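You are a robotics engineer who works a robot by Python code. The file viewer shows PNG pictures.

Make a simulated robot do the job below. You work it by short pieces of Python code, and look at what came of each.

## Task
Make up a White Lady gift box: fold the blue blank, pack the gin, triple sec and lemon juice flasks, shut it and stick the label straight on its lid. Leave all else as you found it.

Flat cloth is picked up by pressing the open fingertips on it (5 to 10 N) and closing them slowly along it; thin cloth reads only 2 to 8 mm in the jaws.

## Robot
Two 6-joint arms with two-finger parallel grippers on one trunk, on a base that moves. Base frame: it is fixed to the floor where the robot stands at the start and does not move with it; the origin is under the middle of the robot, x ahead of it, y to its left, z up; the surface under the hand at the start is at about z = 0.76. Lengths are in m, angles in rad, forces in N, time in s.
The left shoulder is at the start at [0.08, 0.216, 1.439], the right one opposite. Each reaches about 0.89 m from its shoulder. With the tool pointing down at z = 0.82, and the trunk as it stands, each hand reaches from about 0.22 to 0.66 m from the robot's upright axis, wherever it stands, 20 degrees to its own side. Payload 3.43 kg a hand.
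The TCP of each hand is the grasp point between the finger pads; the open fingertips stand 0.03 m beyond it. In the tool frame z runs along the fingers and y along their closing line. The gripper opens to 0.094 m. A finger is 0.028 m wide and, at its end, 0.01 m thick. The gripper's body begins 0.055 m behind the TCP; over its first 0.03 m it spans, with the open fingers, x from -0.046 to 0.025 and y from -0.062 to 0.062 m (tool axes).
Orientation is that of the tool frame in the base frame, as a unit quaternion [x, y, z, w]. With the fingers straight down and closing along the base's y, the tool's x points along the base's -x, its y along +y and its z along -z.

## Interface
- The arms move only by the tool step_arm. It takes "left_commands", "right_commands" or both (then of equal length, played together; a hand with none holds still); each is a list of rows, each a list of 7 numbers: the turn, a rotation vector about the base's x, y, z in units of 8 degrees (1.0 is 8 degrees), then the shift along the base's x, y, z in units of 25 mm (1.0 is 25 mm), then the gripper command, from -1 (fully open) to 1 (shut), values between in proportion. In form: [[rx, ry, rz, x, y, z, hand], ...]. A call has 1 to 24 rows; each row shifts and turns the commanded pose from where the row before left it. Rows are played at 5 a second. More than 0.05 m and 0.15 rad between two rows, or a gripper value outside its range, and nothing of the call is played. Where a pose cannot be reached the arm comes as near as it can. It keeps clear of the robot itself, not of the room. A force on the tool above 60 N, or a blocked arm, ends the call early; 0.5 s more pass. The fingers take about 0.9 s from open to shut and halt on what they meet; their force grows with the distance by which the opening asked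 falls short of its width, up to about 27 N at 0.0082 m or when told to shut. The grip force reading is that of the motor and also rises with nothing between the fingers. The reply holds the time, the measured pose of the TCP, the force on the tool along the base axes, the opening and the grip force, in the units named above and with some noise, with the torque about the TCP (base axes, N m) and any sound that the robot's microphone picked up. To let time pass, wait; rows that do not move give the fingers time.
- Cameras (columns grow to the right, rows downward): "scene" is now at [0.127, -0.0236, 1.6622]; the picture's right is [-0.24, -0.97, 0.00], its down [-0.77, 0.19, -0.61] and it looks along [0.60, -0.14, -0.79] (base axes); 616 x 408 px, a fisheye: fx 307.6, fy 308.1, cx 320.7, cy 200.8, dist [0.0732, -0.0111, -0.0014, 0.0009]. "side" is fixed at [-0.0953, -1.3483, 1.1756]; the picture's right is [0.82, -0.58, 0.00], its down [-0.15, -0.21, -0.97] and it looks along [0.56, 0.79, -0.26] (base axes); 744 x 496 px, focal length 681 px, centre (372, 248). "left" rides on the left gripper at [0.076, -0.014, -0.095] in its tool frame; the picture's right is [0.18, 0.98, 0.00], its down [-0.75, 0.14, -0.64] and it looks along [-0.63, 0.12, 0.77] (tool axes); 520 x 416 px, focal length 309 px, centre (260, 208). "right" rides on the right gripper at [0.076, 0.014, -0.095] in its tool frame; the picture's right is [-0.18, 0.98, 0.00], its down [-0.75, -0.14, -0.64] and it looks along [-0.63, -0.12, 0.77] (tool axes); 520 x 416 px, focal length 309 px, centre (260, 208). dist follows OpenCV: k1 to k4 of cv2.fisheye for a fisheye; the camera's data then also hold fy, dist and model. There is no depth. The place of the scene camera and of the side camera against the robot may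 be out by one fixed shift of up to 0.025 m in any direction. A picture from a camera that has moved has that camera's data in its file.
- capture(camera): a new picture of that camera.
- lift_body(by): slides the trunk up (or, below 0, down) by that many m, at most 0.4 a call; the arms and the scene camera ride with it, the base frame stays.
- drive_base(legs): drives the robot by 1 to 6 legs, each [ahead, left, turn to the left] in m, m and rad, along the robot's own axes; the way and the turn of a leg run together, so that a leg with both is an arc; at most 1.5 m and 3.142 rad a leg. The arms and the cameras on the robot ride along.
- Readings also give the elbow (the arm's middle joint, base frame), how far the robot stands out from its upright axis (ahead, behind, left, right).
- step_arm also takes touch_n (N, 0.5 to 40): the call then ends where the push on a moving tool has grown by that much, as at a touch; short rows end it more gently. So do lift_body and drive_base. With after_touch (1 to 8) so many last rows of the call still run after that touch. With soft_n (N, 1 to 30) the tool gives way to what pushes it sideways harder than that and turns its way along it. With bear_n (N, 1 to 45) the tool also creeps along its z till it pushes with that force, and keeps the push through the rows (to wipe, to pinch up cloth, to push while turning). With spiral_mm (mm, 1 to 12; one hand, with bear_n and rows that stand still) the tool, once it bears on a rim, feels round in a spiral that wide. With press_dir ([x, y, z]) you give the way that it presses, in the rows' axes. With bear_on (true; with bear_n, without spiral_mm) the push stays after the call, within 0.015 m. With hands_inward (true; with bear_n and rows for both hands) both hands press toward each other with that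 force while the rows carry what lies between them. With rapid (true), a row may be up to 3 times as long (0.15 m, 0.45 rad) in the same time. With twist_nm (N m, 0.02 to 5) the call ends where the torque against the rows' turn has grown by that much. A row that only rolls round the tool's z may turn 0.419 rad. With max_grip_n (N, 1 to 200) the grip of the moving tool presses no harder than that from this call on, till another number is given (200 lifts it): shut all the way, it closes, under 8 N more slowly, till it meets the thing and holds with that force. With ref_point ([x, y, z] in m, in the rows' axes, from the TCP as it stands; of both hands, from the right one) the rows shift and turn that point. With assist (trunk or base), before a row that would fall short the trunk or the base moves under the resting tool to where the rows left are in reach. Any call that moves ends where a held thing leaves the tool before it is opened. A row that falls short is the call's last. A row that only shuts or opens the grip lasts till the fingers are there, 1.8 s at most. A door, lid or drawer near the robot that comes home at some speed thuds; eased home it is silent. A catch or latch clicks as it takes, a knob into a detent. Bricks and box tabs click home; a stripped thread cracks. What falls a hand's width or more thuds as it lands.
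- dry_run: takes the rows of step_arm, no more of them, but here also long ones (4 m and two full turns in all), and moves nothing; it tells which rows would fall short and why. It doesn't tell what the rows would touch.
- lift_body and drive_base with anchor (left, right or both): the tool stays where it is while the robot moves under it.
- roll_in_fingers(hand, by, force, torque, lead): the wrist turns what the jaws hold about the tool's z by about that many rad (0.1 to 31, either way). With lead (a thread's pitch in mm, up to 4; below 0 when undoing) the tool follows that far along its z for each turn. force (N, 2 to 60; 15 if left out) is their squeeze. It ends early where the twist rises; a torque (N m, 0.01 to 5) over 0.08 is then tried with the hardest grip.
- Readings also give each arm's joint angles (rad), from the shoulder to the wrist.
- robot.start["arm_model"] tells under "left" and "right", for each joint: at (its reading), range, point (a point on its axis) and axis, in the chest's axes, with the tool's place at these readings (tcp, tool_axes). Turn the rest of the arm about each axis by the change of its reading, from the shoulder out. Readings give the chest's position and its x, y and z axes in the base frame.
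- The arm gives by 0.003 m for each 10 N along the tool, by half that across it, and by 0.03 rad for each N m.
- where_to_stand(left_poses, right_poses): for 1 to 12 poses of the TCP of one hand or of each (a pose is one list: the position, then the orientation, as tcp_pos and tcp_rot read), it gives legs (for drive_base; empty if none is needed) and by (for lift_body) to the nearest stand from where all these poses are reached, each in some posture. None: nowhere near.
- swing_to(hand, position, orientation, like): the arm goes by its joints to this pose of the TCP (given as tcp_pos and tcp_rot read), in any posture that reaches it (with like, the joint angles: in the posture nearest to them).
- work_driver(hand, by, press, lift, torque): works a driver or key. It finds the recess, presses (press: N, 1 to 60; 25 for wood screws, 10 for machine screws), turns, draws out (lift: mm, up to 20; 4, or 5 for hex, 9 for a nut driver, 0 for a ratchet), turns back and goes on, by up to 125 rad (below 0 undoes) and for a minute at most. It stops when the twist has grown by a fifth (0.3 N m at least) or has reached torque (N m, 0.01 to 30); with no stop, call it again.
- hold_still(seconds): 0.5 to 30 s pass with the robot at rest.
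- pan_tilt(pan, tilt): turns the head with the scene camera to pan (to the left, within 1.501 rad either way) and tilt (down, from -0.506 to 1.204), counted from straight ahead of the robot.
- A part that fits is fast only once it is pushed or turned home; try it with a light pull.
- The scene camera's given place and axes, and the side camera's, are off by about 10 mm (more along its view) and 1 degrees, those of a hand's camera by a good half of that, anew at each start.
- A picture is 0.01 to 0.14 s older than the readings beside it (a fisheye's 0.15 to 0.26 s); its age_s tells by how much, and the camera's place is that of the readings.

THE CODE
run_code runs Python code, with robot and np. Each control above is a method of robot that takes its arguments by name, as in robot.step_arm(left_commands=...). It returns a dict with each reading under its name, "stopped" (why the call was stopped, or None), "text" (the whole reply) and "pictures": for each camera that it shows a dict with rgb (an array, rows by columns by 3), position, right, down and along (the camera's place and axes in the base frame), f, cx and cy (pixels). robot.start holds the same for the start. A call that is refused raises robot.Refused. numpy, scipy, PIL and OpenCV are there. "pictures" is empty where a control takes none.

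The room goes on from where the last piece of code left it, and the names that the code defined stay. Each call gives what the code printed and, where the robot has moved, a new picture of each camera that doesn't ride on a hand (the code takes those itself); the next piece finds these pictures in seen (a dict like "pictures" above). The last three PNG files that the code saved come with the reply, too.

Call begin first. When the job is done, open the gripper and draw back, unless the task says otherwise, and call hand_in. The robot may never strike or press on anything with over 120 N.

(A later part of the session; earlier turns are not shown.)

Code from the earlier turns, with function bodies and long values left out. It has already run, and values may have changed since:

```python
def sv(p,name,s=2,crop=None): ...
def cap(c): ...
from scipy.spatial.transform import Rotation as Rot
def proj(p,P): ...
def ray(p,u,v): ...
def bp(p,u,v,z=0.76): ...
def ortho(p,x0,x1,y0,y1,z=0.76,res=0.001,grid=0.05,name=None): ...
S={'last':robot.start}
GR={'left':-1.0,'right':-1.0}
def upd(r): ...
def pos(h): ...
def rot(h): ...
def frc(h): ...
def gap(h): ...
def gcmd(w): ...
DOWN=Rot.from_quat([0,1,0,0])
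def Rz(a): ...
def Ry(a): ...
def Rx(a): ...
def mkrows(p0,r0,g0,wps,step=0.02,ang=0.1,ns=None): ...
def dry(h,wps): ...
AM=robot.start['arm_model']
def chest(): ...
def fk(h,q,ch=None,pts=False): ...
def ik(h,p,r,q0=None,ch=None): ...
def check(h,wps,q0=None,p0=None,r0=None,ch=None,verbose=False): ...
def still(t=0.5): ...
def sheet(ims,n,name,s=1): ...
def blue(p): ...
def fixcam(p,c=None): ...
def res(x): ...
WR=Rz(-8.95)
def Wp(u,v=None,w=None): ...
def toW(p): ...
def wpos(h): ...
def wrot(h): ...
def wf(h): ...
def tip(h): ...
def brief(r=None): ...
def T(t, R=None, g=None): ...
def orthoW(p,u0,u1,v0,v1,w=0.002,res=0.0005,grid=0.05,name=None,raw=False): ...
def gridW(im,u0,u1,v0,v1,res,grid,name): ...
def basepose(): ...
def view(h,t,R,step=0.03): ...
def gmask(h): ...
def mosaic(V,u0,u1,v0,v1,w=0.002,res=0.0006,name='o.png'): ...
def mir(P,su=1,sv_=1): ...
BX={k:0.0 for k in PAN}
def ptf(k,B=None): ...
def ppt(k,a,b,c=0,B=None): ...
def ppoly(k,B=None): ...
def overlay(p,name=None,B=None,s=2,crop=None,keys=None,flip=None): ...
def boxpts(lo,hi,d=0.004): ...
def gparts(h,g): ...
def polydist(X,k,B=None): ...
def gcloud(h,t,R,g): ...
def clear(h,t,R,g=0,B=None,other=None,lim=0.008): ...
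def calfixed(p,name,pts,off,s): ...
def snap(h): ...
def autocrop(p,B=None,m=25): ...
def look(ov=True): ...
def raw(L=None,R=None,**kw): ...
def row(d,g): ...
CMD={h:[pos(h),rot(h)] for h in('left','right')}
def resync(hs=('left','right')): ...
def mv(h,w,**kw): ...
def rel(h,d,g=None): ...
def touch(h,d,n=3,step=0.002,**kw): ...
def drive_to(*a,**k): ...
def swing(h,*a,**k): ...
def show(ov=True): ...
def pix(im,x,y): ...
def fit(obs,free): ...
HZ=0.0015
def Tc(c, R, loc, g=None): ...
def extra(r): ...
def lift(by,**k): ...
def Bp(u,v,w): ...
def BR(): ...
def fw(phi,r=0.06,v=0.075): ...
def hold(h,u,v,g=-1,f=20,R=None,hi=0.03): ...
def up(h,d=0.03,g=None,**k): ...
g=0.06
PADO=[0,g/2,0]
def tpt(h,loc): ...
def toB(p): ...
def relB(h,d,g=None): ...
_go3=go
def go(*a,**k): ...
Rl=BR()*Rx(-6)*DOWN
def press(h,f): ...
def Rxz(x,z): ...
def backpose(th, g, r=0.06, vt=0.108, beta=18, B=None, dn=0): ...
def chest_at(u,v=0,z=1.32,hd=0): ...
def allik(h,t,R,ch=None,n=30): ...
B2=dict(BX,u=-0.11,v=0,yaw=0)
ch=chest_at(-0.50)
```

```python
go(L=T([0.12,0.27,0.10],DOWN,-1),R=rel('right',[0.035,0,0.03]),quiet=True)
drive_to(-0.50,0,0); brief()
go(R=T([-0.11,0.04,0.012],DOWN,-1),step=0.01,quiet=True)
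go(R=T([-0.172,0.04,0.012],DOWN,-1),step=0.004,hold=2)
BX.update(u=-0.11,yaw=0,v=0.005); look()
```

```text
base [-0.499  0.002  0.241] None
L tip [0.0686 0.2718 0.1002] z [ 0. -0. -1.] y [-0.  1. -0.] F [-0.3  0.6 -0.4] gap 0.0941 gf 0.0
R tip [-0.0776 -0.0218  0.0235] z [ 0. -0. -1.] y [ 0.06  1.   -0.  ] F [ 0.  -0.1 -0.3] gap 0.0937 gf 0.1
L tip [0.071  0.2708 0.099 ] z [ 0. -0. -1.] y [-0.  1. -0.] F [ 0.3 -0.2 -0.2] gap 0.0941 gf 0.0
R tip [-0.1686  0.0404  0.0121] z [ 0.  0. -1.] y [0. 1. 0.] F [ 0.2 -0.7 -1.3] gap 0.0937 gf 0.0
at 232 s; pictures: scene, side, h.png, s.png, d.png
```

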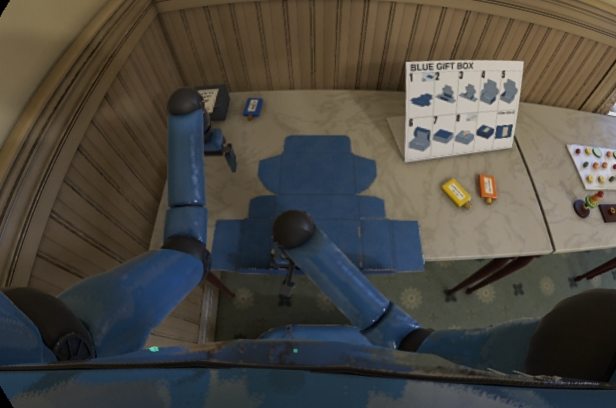

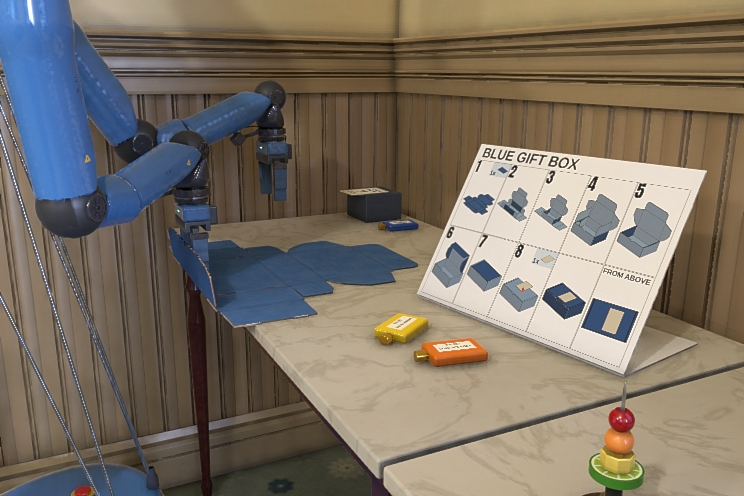

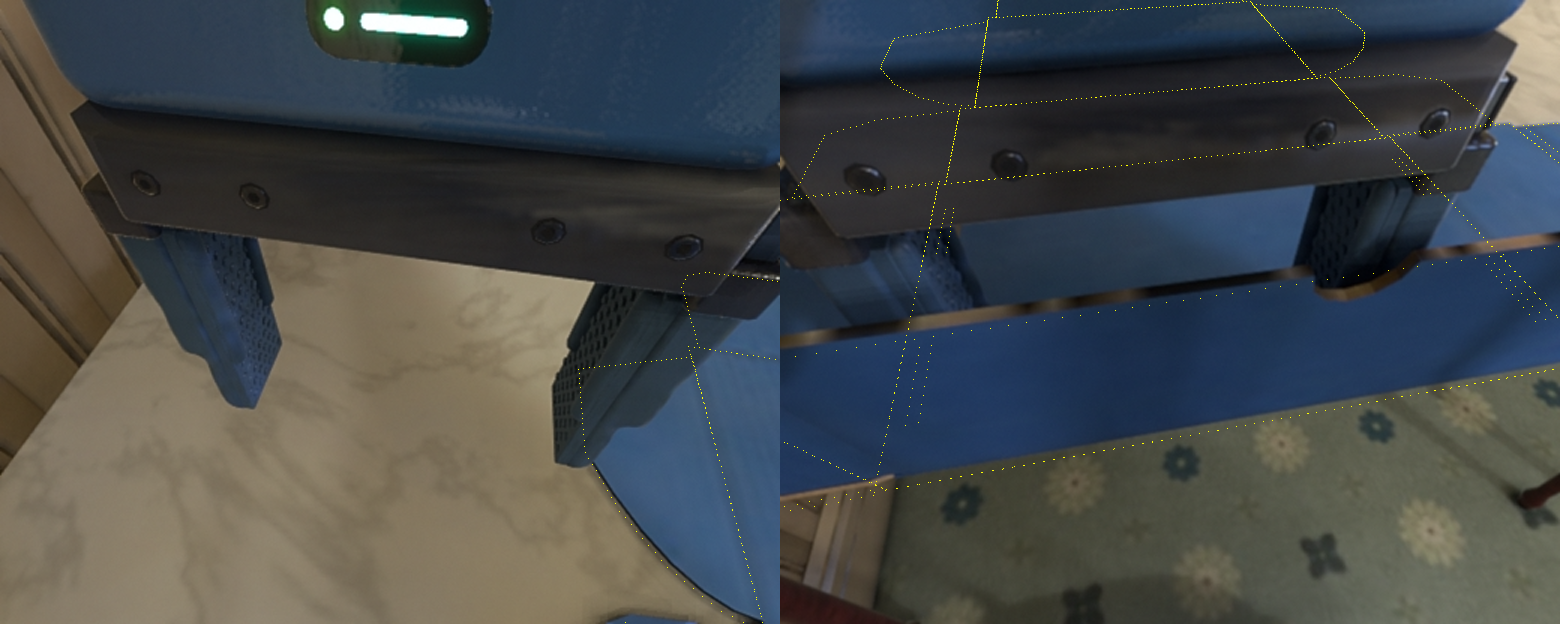

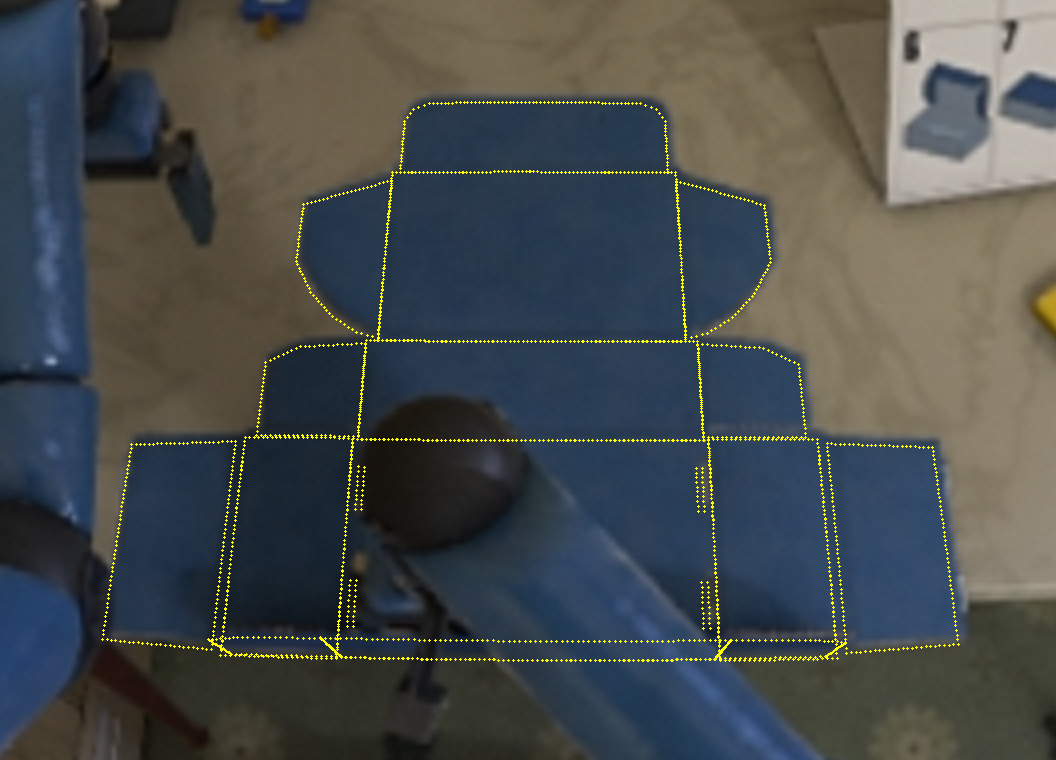

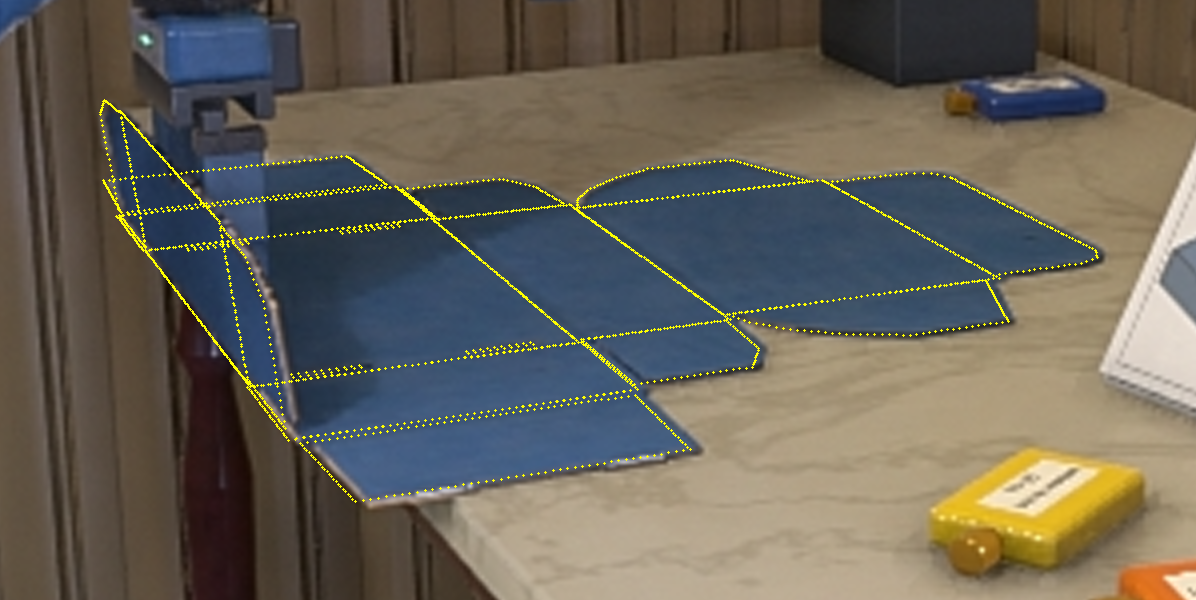

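```python
fit([('inR',-.0705,-.28,'d',369,506),('inR',.0705,-.28,'d',701,452),('inL',.0705,.28,'s',131,438),('inR',.0705,-.28,'s',938,441),('front',-.153,0,'h',1366,260),('flL',.274,.177,'s',305,200),('flR',.274,-.177,'s',768,200)],['u','v','yaw','front'])
def backpose(th,g,r=0.06,vt=0.108,beta=18,gam=0,B=None,dn=0):
    B=B or BX; a=np.radians(th); b=np.radians(beta); er=np.array([np.cos(a),0,np.sin(a)]); n=np.array([-np.sin(a),0,np.cos(a)]); y=np.array([0,1.,0])
    R=Rot.from_rotvec(er*np.radians(gam))*Rxz(er*np.cos(b)-y*np.sin(b),-y*np.cos(b)-er*np.sin(b))
    t=np.array([0.0765,vt,HZ])+r*er+n*(-0.0015+dn)+R.apply([0,g/2,0])
    Y=Rz(B['yaw']); return Y.apply(t)+[B['u'],B['v'],0],Y*R
t0,R0=backpose(0,0.094,r=0.062,vt=0.215,beta=0,gam=10,dn=0.0135)
print(t0,R0.apply([0,0,1]),[q.round(2) for q in allik('left',t0,R0,None,10)],clear('left',t0,R0,0.094))
t1,R1=backpose(0,0.094,r=0.062,vt=0.108,beta=0,gam=10,dn=0.0135); print([q.round(2) for q in allik('left',t1,R1,None,10)])
Rm=Rz(100)*DOWN
wp=[T([0.05,0.26,0.12],Rz(60)*DOWN,-1),T([0.05,0.25,0.13],Rx(-25)*Rz(115)*DOWN,-1),T(t0+[0,0.01,0.06],Rx(20)*R0,-1),T(t0+[0,0,0.02],R0,-1)]
print(check('left',wp,verbose=True))
```

```text
{'u': np.float64(-0.1059), 'v': np.float64(0.0023), 'yaw': np.float64(0.1087), 'front': np.float64(83.2272)} res mm [0.6 0.5 1.6 0.8 0.4 0.6 0.4]
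[0.0322 0.2094 0.0598] [ 0.0019 -0.9848 -0.1736] [array([ 0.45,  0.65,  0.  ,  0.39, -1.97,  1.86, -0.63]), array([ 0.45,  0.65,  0.  ,  0.39,  1.18, -1.86,  2.51])] ['f--table 3']
[array([ 0.25,  0.42,  0.  ,  0.81, -1.82,  1.74, -0.39]), array([ 0.25,  0.42,  0.  ,  0.81,  1.32, -1.74,  2.75])]
CHECK left row 3 / 26 p [0.6262 0.0987 0.901 ] q [ 0.09  0.41  0.    1.61  0.   -2.01  0.5 ] err 0.0018
left qmin [ 0.1   0.42  0.    1.55  0.   -2.    0.05] qmax [ 0.1   0.43  0.    1.59  0.   -1.97  0.35]
False
at 232 s; pictures: none, as the robot has not moved
```

```python
t0,R0=backpose(0,0.094,r=0.062,vt=0.200,beta=-15,gam=20,dn=0.015)
print(t0,R0.apply([0,0,1]),[q.round(2) for q in allik('left',t0,R0,None,10)],clear('left',t0,R0,0.094))
wp=[T([0.05,0.25,0.085],Ry(-10)*Rz(60)*DOWN,-1),T([0.05,0.24,0.10],Ry(-10)*Rx(-25)*Rz(120)*DOWN,-1),T(t0+[0,0.01,0.04],Rx(20)*R0,-1),T(t0+[0,0,0.015],R0,-1)]
print(check('left',wp,verbose=True))
go(L=wp,step=0.02,ang=0.12)
print(fk('left',S['last']['left_joint angles'],pts=True)[5], toW(fk('left',S['last']['left_joint angles'],pts=True)[5]))
go(R=[T([-0.15,0.0,0.03],DOWN,-1),T([-0.15,-0.04,0.095],DOWN,1),T([-0.188,-0.04,0.095],DOWN,1)],step=0.012,hold=2)
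look()
```

```text
[0.0322 0.1865 0.0592] [ 0.2605 -0.9072 -0.3304] [array([ 0.43,  0.24,  0.  ,  1.2 , -1.93,  1.67, -0.27]), array([ 0.43,  0.24,  0.  ,  1.2 ,  1.21, -1.67,  2.87])] ['f--table 4']
CHECK left row 24 / 28 p [0.5849 0.0586 0.8778] q [ 0.38  0.19  0.    1.58  0.94 -1.73  3.  ] err 0.0137
left qmin [ 0.07  0.21  0.    1.56  0.01 -1.95  0.03] qmax [ 0.36  0.41  0.    1.75  0.88 -1.77  2.96]
False
CHECK left row 24 / 28 p [0.5849 0.0586 0.8778] q [ 0.38  0.19  0.    1.58  0.94 -1.73  3.  ] err 0.0137
Traceback (most recent call last):
  File "code39", line 6, in <module>
    go(L=wp,step=0.02,ang=0.12)
    ~~^^^^^^^^^^^^^^^^^^^^^^^^^
  File "code34", line 4, in go
    try: r=_go3(*a,**k)
           ~~~~^^^^^^^^
  File "code23", line 11, in go
    r=_go2(*a,**k)
  File "code20", line 9, in go
    if not check(h,w): raise RuntimeError('unreachable')
                       ^^^^^^^^^^^^^^^^^^^^^^^^^^^^^^^^^
RuntimeError: unreachable
at 232 s; pictures: none, as the robot has not moved
```

```python
qs=np.array([0.4,0.3,0,1.1,1.2,-1.7,2.6])
for be in(-8,0,8):
  for ga in(15,25):
    o=[]
    for vt,th,dn in((0.2,0,0.016),(0.108,0,0.016),(0.108,30,0)):
        t,R=backpose(th,0.094,r=0.062,vt=vt,beta=be,gam=ga,dn=dn); q,e=ik('left',*T(t,R)[:2],qs); o.append((q[[3,5,6]].round(2),round(e,3),toW(fk('left',q,pts=True)[5])[1].round(3)))
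    print(be,ga,o)
```

```text
-8 15 [(array([ 0.96, -1.78,  2.79]), np.float64(0.0), np.float64(0.415)), (array([ 1.12, -1.61,  2.89]), np.float64(0.0), np.float64(0.323)), (array([ 1.28, -1.56,  2.39]), np.float64(0.0), np.float64(0.323))]
-8 25 [(array([ 1.18, -1.75,  2.89]), np.float64(0.0), np.float64(0.394)), (array([ 1.3 , -1.58,  3.  ]), np.float64(0.0), np.float64(0.302)), (array([ 1.48, -1.43,  2.5 ]), np.float64(0.0), np.float64(0.301))]
0 15 [(array([ 0.76, -1.86,  2.71]), np.float64(0.0), np.float64(0.417)), (array([ 0.96, -1.72,  2.84]), np.float64(0.0), np.float64(0.325)), (array([ 1.25, -1.66,  2.42]), np.float64(0.0), np.float64(0.325))]
0 25 [(array([ 1.02, -1.84,  2.84]), np.float64(0.0), np.float64(0.396)), (array([ 1.15, -1.69,  2.97]), np.float64(0.0), np.float64(0.304)), (array([ 1.46, -1.55,  2.55]), np.float64(0.0), np.float64(0.304))]
8 15 [(array([ 0.37, -1.88,  2.53]), np.float64(0.0), np.float64(0.415)), (array([ 0.73, -1.81,  2.75]), np.float64(0.0), np.float64(0.323)), (array([ 1.2 , -1.75,  2.44]), np.float64(0.0), np.float64(0.323))]
8 25 [(array([ 0.81, -1.9 ,  2.77]), np.float64(0.0), np.float64(0.394)), (array([ 0.98, -1.79,  2.92]), np.float64(0.0), np.float64(0.302)), (array([ 1.41, -1.66,  2.58]), np.float64(0.0), np.float64(0.301))]
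at 232 s; pictures: none, as the robot has not moved
```

```python
t0,R0=backpose(0,0.094,r=0.062,vt=0.200,beta=3,gam=18,dn=0.015)
wp=[T([0.05,0.25,0.085],Ry(-10)*Rz(60)*DOWN,-1),T([0.05,0.24,0.10],Ry(-10)*Rx(-25)*Rz(120)*DOWN,-1),T(t0+[0,0.01,0.04],Rx(15)*Rz(-15)*R0*Rz(15),-1),T(t0+[0,0,0.015],R0,-1)]
print(check('left',wp,verbose=True))
go(L=wp,step=0.02,ang=0.12)
print(toW(fk('left',S['last']['left_joint angles'],pts=True)[5]),S['last']['left_joint angles'])
go(R=[T([-0.15,0.0,0.03],DOWN,-1),T([-0.15,-0.04,0.095],DOWN,1),T([-0.188,-0.04,0.095],Ry(-5)*DOWN,1)],step=0.012,hold=2)
look()
```

```text
CHECK left row 18 / 27 p [0.607  0.0762 0.882 ] q [ 0.28  0.42  0.    1.39  0.64 -2.01  2.23] err 0.0039
left qmin [ 0.07  0.25  0.    1.49  0.01 -1.99  0.03] qmax [ 0.27  0.41  0.    1.75  0.58 -1.83  2.14]
False
CHECK left row 18 / 27 p [0.607  0.0762 0.882 ] q [ 0.28  0.42  0.    1.39  0.64 -2.01  2.23] err 0.0039
Traceback (most recent call last):
  File "code41", line 5, in <module>
    go(L=wp,step=0.02,ang=0.12)
    ~~^^^^^^^^^^^^^^^^^^^^^^^^^
  File "code34", line 4, in go
    try: r=_go3(*a,**k)
           ~~~~^^^^^^^^
  File "code23", line 11, in go
    r=_go2(*a,**k)
  File "code20", line 9, in go
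    if not check(h,w): raise RuntimeError('unreachable')
                       ^^^^^^^^^^^^^^^^^^^^^^^^^^^^^^^^^
RuntimeError: unreachable
at 232 s; pictures: none, as the robot has not moved
```

```python
def jpath(h,tgts,seed=None,show=True,g=None,B=None,lim=0.012):
    # tgts: list of (tip,R,grip); way between them is straight in the joints
    q0=np.array(S['last'][h+'_joint angles'],float); wps=[]; warn={}
    off=CMD[h][0]-fk(h,q0)[0]
    for t,R,gc in tgts:
        p,r,_=T(t,R); q1,e=ik(h,p,r,q0 if seed is None else seed)
        if e>1e-3: raise RuntimeError('no ik %s %s'%(q1.round(2),e))
        n=max(2,int(np.ceil(max(np.abs(q1-q0).max()/0.11,np.linalg.norm(p-fk(h,q0)[0])/0.02))))
        for k in range(1,n+1):
            q=q0+(q1-q0)*k/n; pp,RR=fk(h,q); rr=Rot.from_matrix(RR); wps.append((pp,rr,gc))
            if show and (k%2==0 or k==n):
                Rw=WR.inv()*rr; gg=(1-(GR[h] if gc is None else gc))*0.047
                for s_ in clear(h,toW(pp)+Rw.apply([0,0,0.03]),Rw,gg,B,other=True,lim=lim):
                    a,b=s_.split(); warn[a]=min(warn.get(a,99),int(b))
                wv=toW(fk(h,q,pts=True)[5])[1]
                if wv>0.425: warn['WALL']=max(warn.get('WALL',0),round(wv,3))
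        q0=q1
    if show: print('jpath',h,len(wps),'q',q0.round(2),warn)
    jpath.warn=warn
    return wps
def jgo(h,tgts,seed=None,ok=(),lim=0.012,**k):
    w=jpath(h,tgts,seed,lim=lim); bad={a:b for a,b in jpath.warn.items() if not any(o in a for o in ok) and (a=='WALL' or b<(15 if a=='OTHER' else 5))}
    if bad: raise RuntimeError('too close %s'%bad)
    return mv(h,w,step=0.035,ang=0.145,**k)
jgo('left',[(t0+[0,0,0.02],R0,-1)],seed=qs)
print(toW(fk('left',S['last']['left_joint angles'],pts=True)[5]),S['last']['left_joint angles'])
go(R=[T([-0.15,0.0,0.03],DOWN,-1),T([-0.15,-0.04,0.095],DOWN,1),T([-0.188,-0.04,0.095],Ry(-5)*DOWN,1)],step=0.012,hold=2)
look()
```

```text
jpath left 27 q [ 0.39  0.48  0.    0.88  1.15 -1.91  2.8 ] {}
L tip [0.0334 0.1884 0.079 ] z [-0.05 -0.95 -0.3 ] y [ 0.01 -0.3   0.95] F [0.2 0.3 0.4] gap 0.0941 gf 0.1
R tip [-0.1688  0.0405  0.0124] z [ 0.  0. -1.] y [-0.  1.  0.] F [-0.3  0.5 -0.9] gap 0.0937 gf 0.2
[0.0446 0.4122 0.1504] [0.391, 0.485, 0.0, 0.864, 1.148, -1.909, 2.796]
CHECK right row 3 / 7 p [ 0.3745 -0.1566  0.8633] q [-0.6  -0.05  0.    2.08  0.   -2.01  0.61] err 0.0063
Traceback (most recent call last):
  File "code42", line 28, in <module>
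    go(R=[T([-0.15,0.0,0.03],DOWN,-1),T([-0.15,-0.04,0.095],DOWN,1),T([-0.188,-0.04,0.095],Ry(-5)*DOWN,1)],step=0.012,hold=2)
    ~~^^^^^^^^^^^^^^^^^^^^^^^^^^^^^^^^^^^^^^^^^^^^^^^^^^^^^^^^^^^^^^^^^^^^^^^^^^^^^^^^^^^^^^^^^^^^^^^^^^^^^^^^^^^^^^^^^^^^^^^
  File "code34", line 4, in go
    try: r=_go3(*a,**k)
           ~~~~^^^^^^^^
  File "code23", line 11, in go
    r=_go2(*a,**k)
  File "code20", line 9, in go
    if not check(h,w): raise RuntimeError('unreachable')
                       ^^^^^^^^^^^^^^^^^^^^^^^^^^^^^^^^^
RuntimeError: unreachable
at 239 s; pictures: scene, side
```

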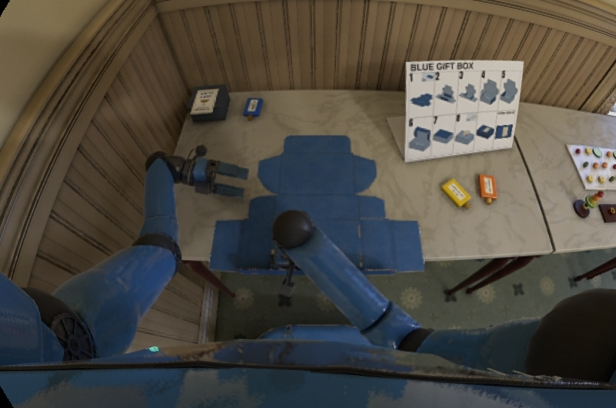

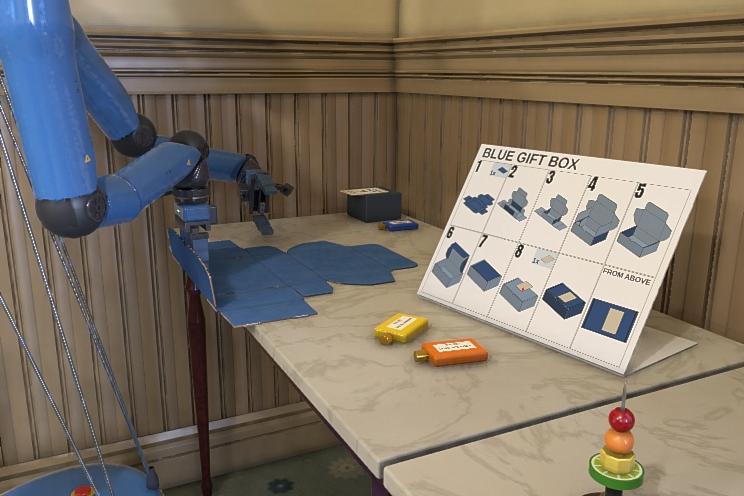

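```python
Rp=Ry(-12)*DOWN
go(R=[T([-0.14,0.0,0.025],DOWN,-1),T([-0.13,-0.06,0.05],Ry(-6)*DOWN,1),T([-0.14,-0.07,0.09],Rp,1),T([-0.193,-0.07,0.09],Rp,1)],step=0.012,hold=2)
go(L=T(t0,R0,-1),step=0.005,hold=2)
go(R=[T([-0.193,-0.07,0.076],Rp,1),T([-0.203,-0.07,0.069],Rp,1),T([-0.212,-0.07,0.062],Rp,1)],step=0.002,hold=3)
look(False)
```

```text
L tip [0.0336 0.1885 0.079 ] z [-0.05 -0.95 -0.31] y [ 0.   -0.31  0.95] F [ 0.6  0.8 -0.6] gap 0.0941 gf 0.1
R tip [-0.1911 -0.0709  0.0901] z [ 0.2   0.   -0.98] y [-0.01  1.    0.  ] F [-0.8  0.4  1.1] gap 0.0001 gf 21.2
L tip [0.0342 0.187  0.0598] z [-0.05 -0.95 -0.31] y [ 0.   -0.31  0.95] F [ 0.2 -0.3  0.5] gap 0.0941 gf 0.1
R tip [-0.1911 -0.0708  0.0899] z [ 0.21  0.   -0.98] y [-0.  1.  0.] F [ 0.7  0.3 -0.3] gap 0.0001 gf 21.1
L tip [0.0339 0.187  0.0599] z [-0.05 -0.95 -0.31] y [ 0.   -0.31  0.95] F [ 0.4 -0.4 -0.5] gap 0.0941 gf 0.1
R tip [-0.2112 -0.0704  0.0619] z [ 0.21  0.   -0.98] y [-0.  1.  0.] F [-1.   0.4  1.9] gap 0.0001 gf 21.4
at 250 s; pictures: scene, side, h.png, s.png, d.png
```

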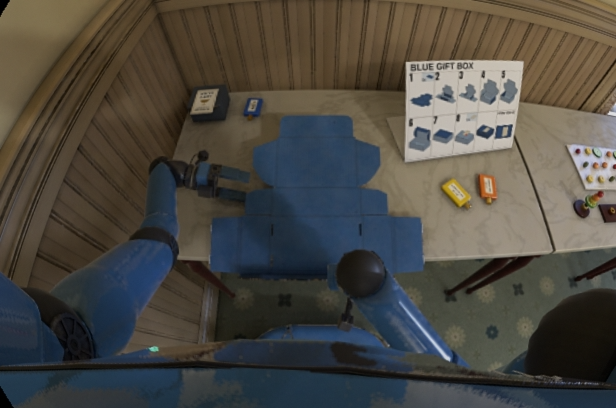

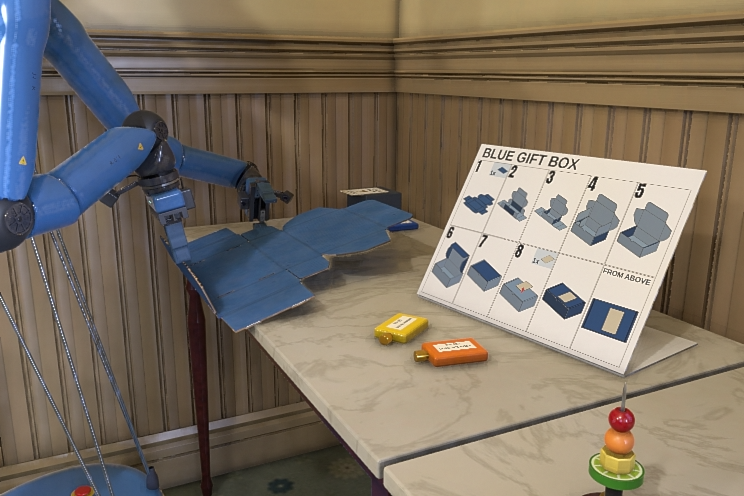

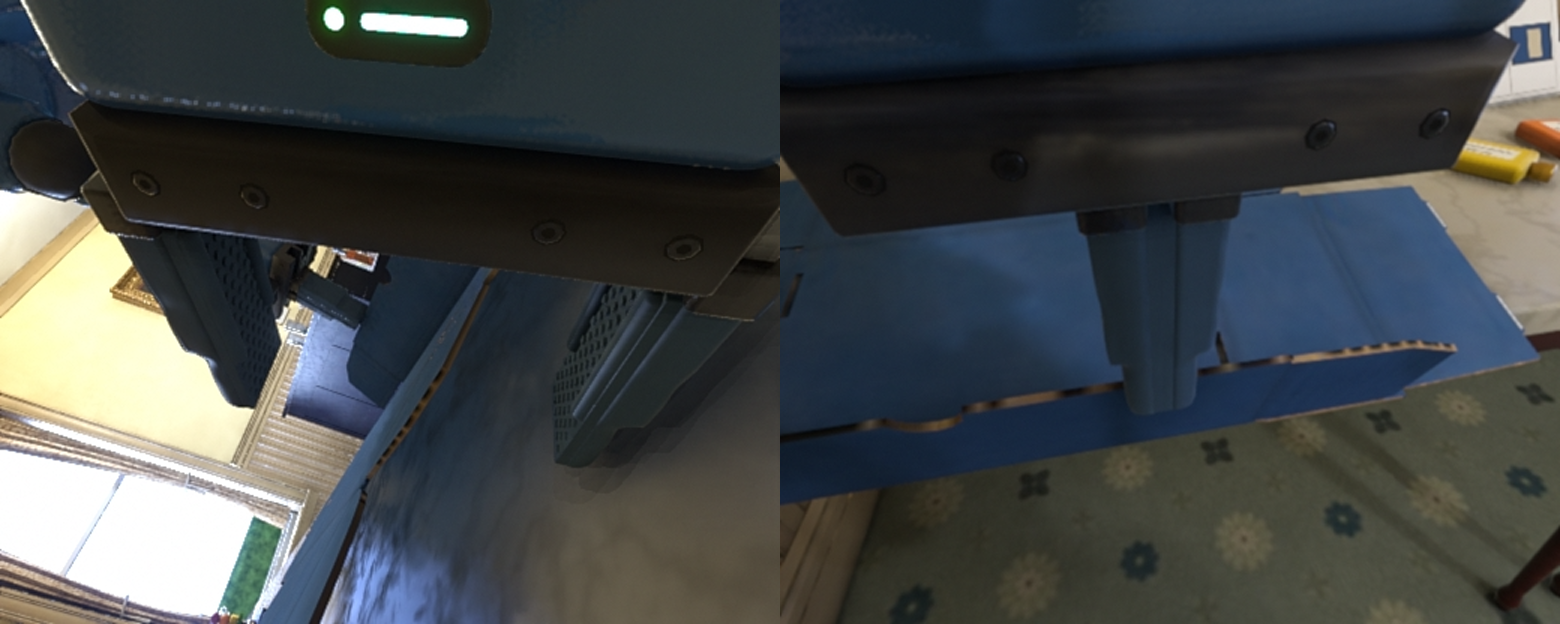

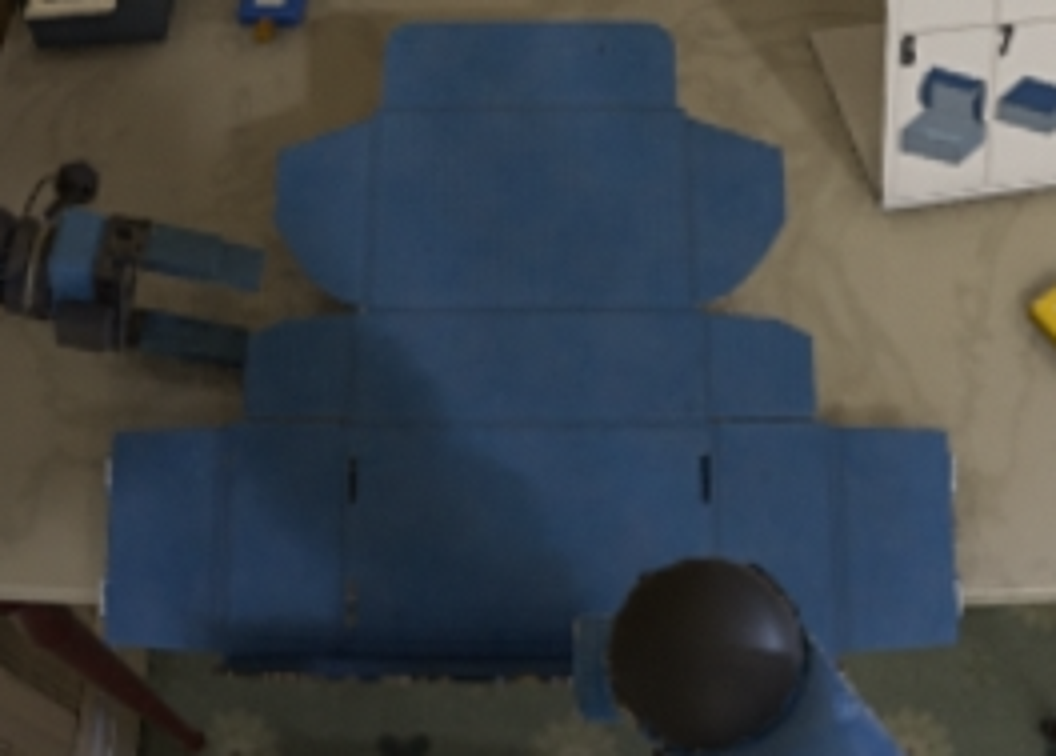

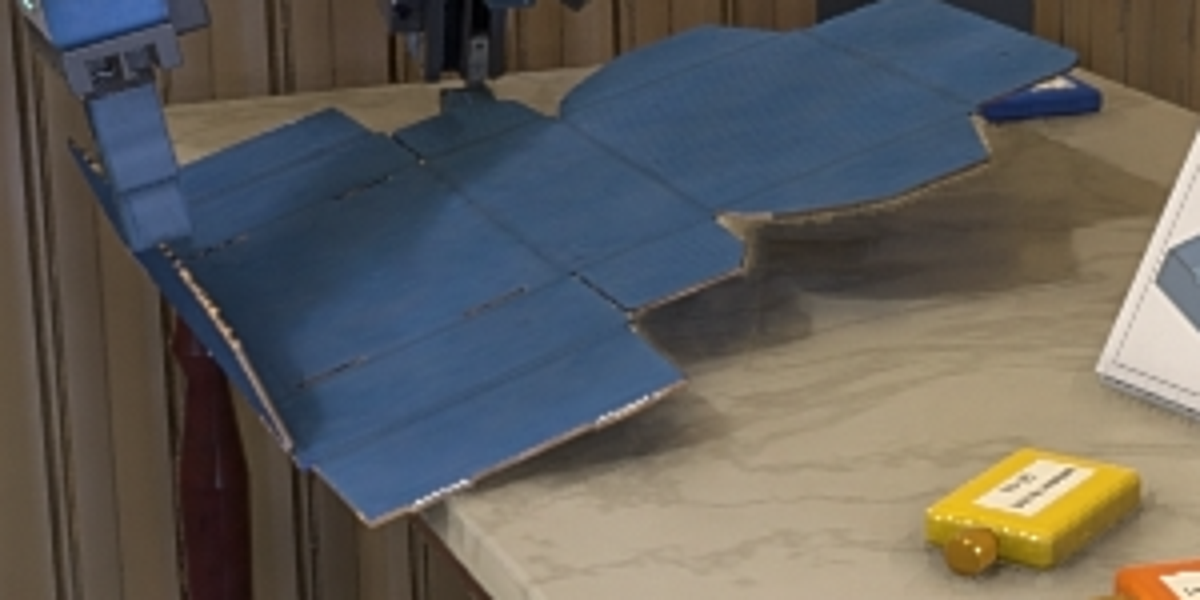

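```python
t1,R1=backpose(0,0.094,r=0.056,vt=0.106,beta=5,gam=13,dn=0.019)
go(L=T(t1,R1,-1),step=0.008,hold=2)
go(R=[T([-0.203,-0.07,0.069],Rp,1),T([-0.193,-0.07,0.077],Rp,1),T([-0.193,-0.07,0.095],Rp,1)],step=0.003,hold=3)
look(False)
```

```text
L tip [0.0264 0.0975 0.0653] z [-0.09 -0.97 -0.22] y [-0.   -0.22  0.97] F [1.2 2.  0.4] gap 0.0941 gf 0.0
R tip [-0.2112 -0.0706  0.0621] z [ 0.21  0.   -0.98] y [-0.  1.  0.] F [-0.9 -0.2  3. ] gap 0.0001 gf 21.0
L tip [0.0258 0.0967 0.0638] z [-0.09 -0.97 -0.22] y [-0.   -0.22  0.97] F [-0.1  0.1 -0.4] gap 0.0941 gf 0.3
R tip [-0.1924 -0.0714  0.0943] z [ 0.21  0.   -0.98] y [-0.  1.  0.] F [ 0.8 -0.3 -0.8] gap 0.0001 gf 21.2
at 257 s; pictures: scene, side, h.png, s.png, d.png
```

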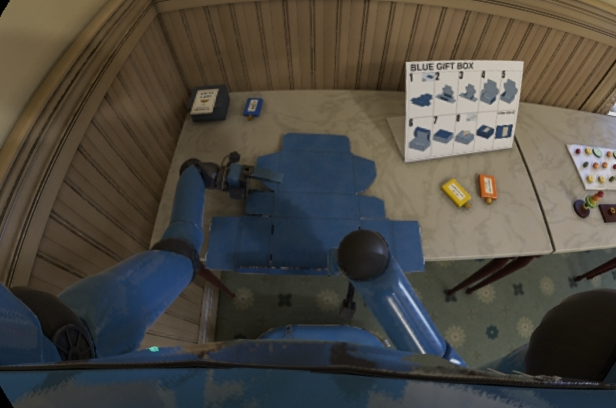

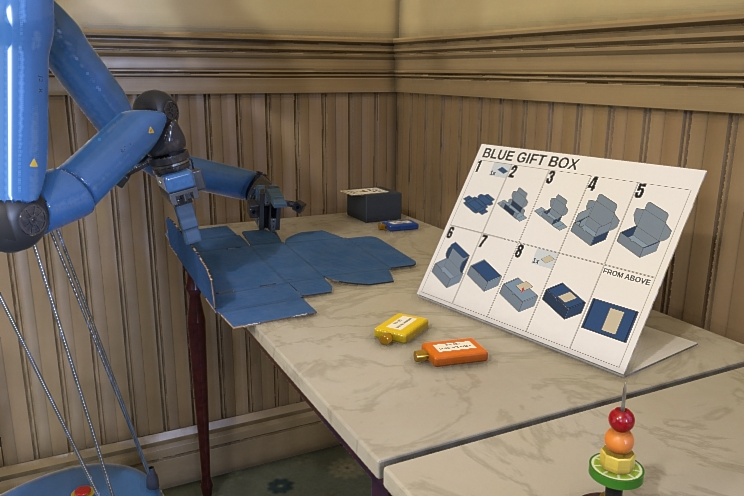

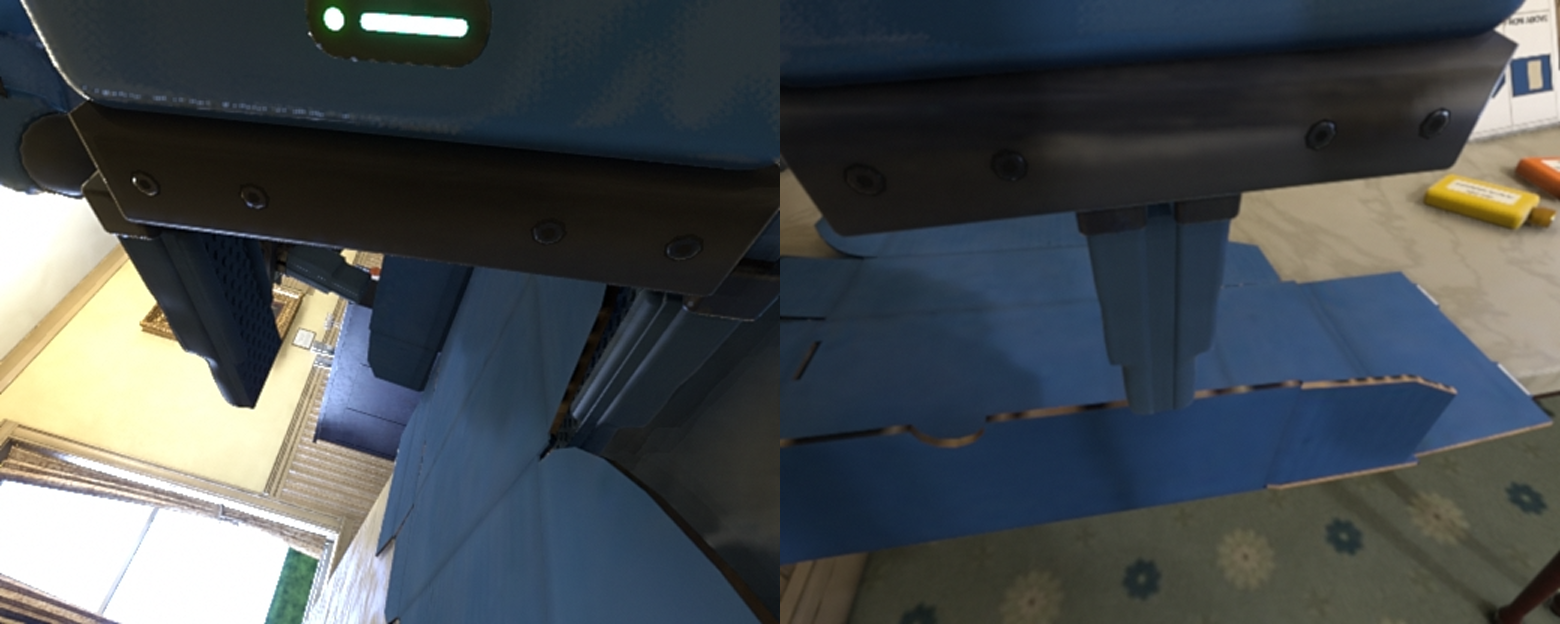

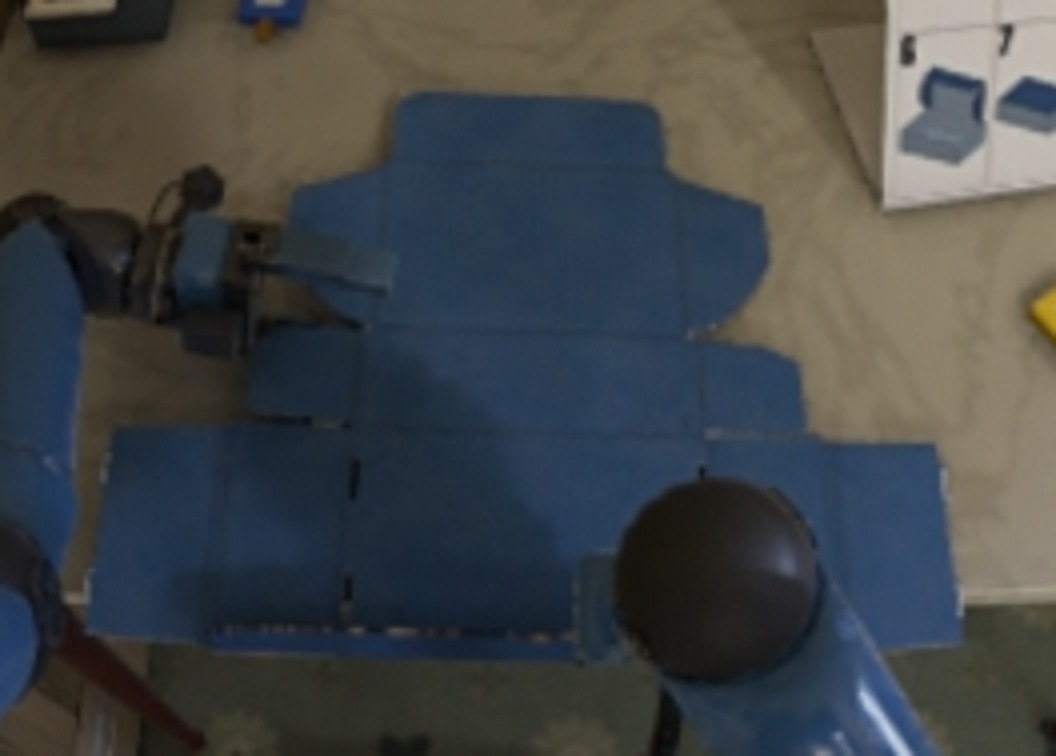

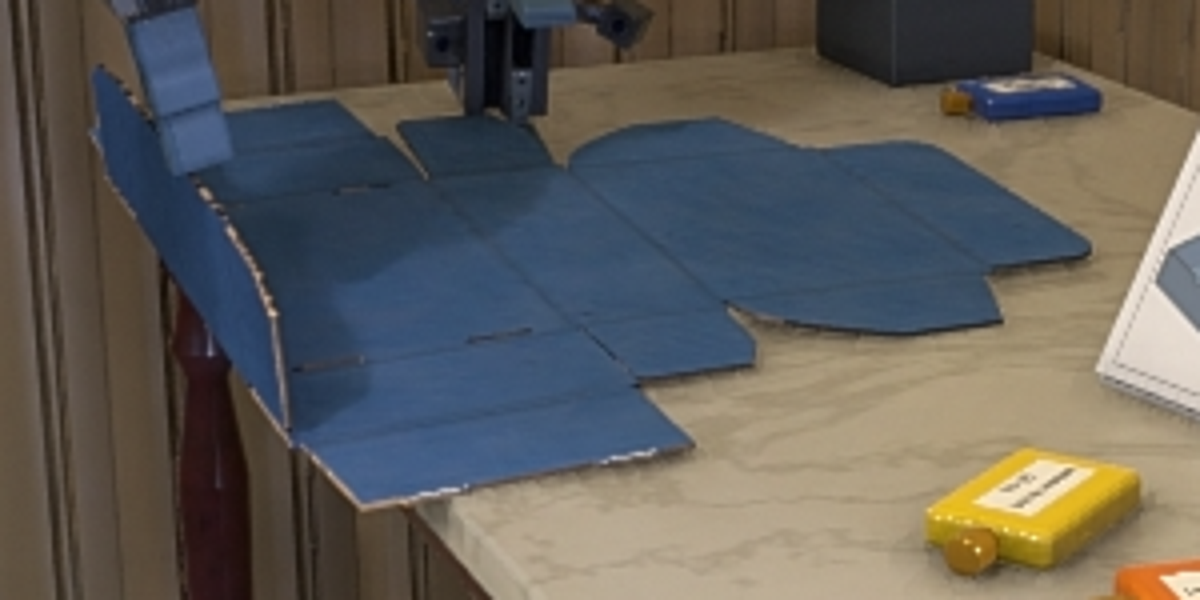

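```python
BX['u']=-0.110
go(R=[T([-0.13,-0.04,0.092],Rp,1),T([-0.10,-0.01,0.06],Ry(-4)*DOWN,-1),T([-0.095,0.0,0.03],DOWN,-1)],step=0.012,quiet=True)
go(R=T([-0.095,0.0,-0.003],DOWN,-1),step=0.003,hold=3); press('right',22)
BX['back']=20; BX['ebL']=10; look()
```

```text
L tip [0.0257 0.0966 0.062 ] z [-0.09 -0.97 -0.22] y [-0.   -0.22  0.97] F [-1.3 -0.1 -8. ] gap 0.0941 gf 0.3
R tip [-0.0935  0.0001  0.0046] z [ 0.01  0.   -1.  ] y [0. 1. 0.] F [ 0.8 -2.5 17.7] gap 0.0934 gf 0.0
press right [-0.0935  0.0001  0.0046] [ 0.8 -2.5 17.7]
at 263 s; pictures: scene, side, h.png, s.png, d.png
```

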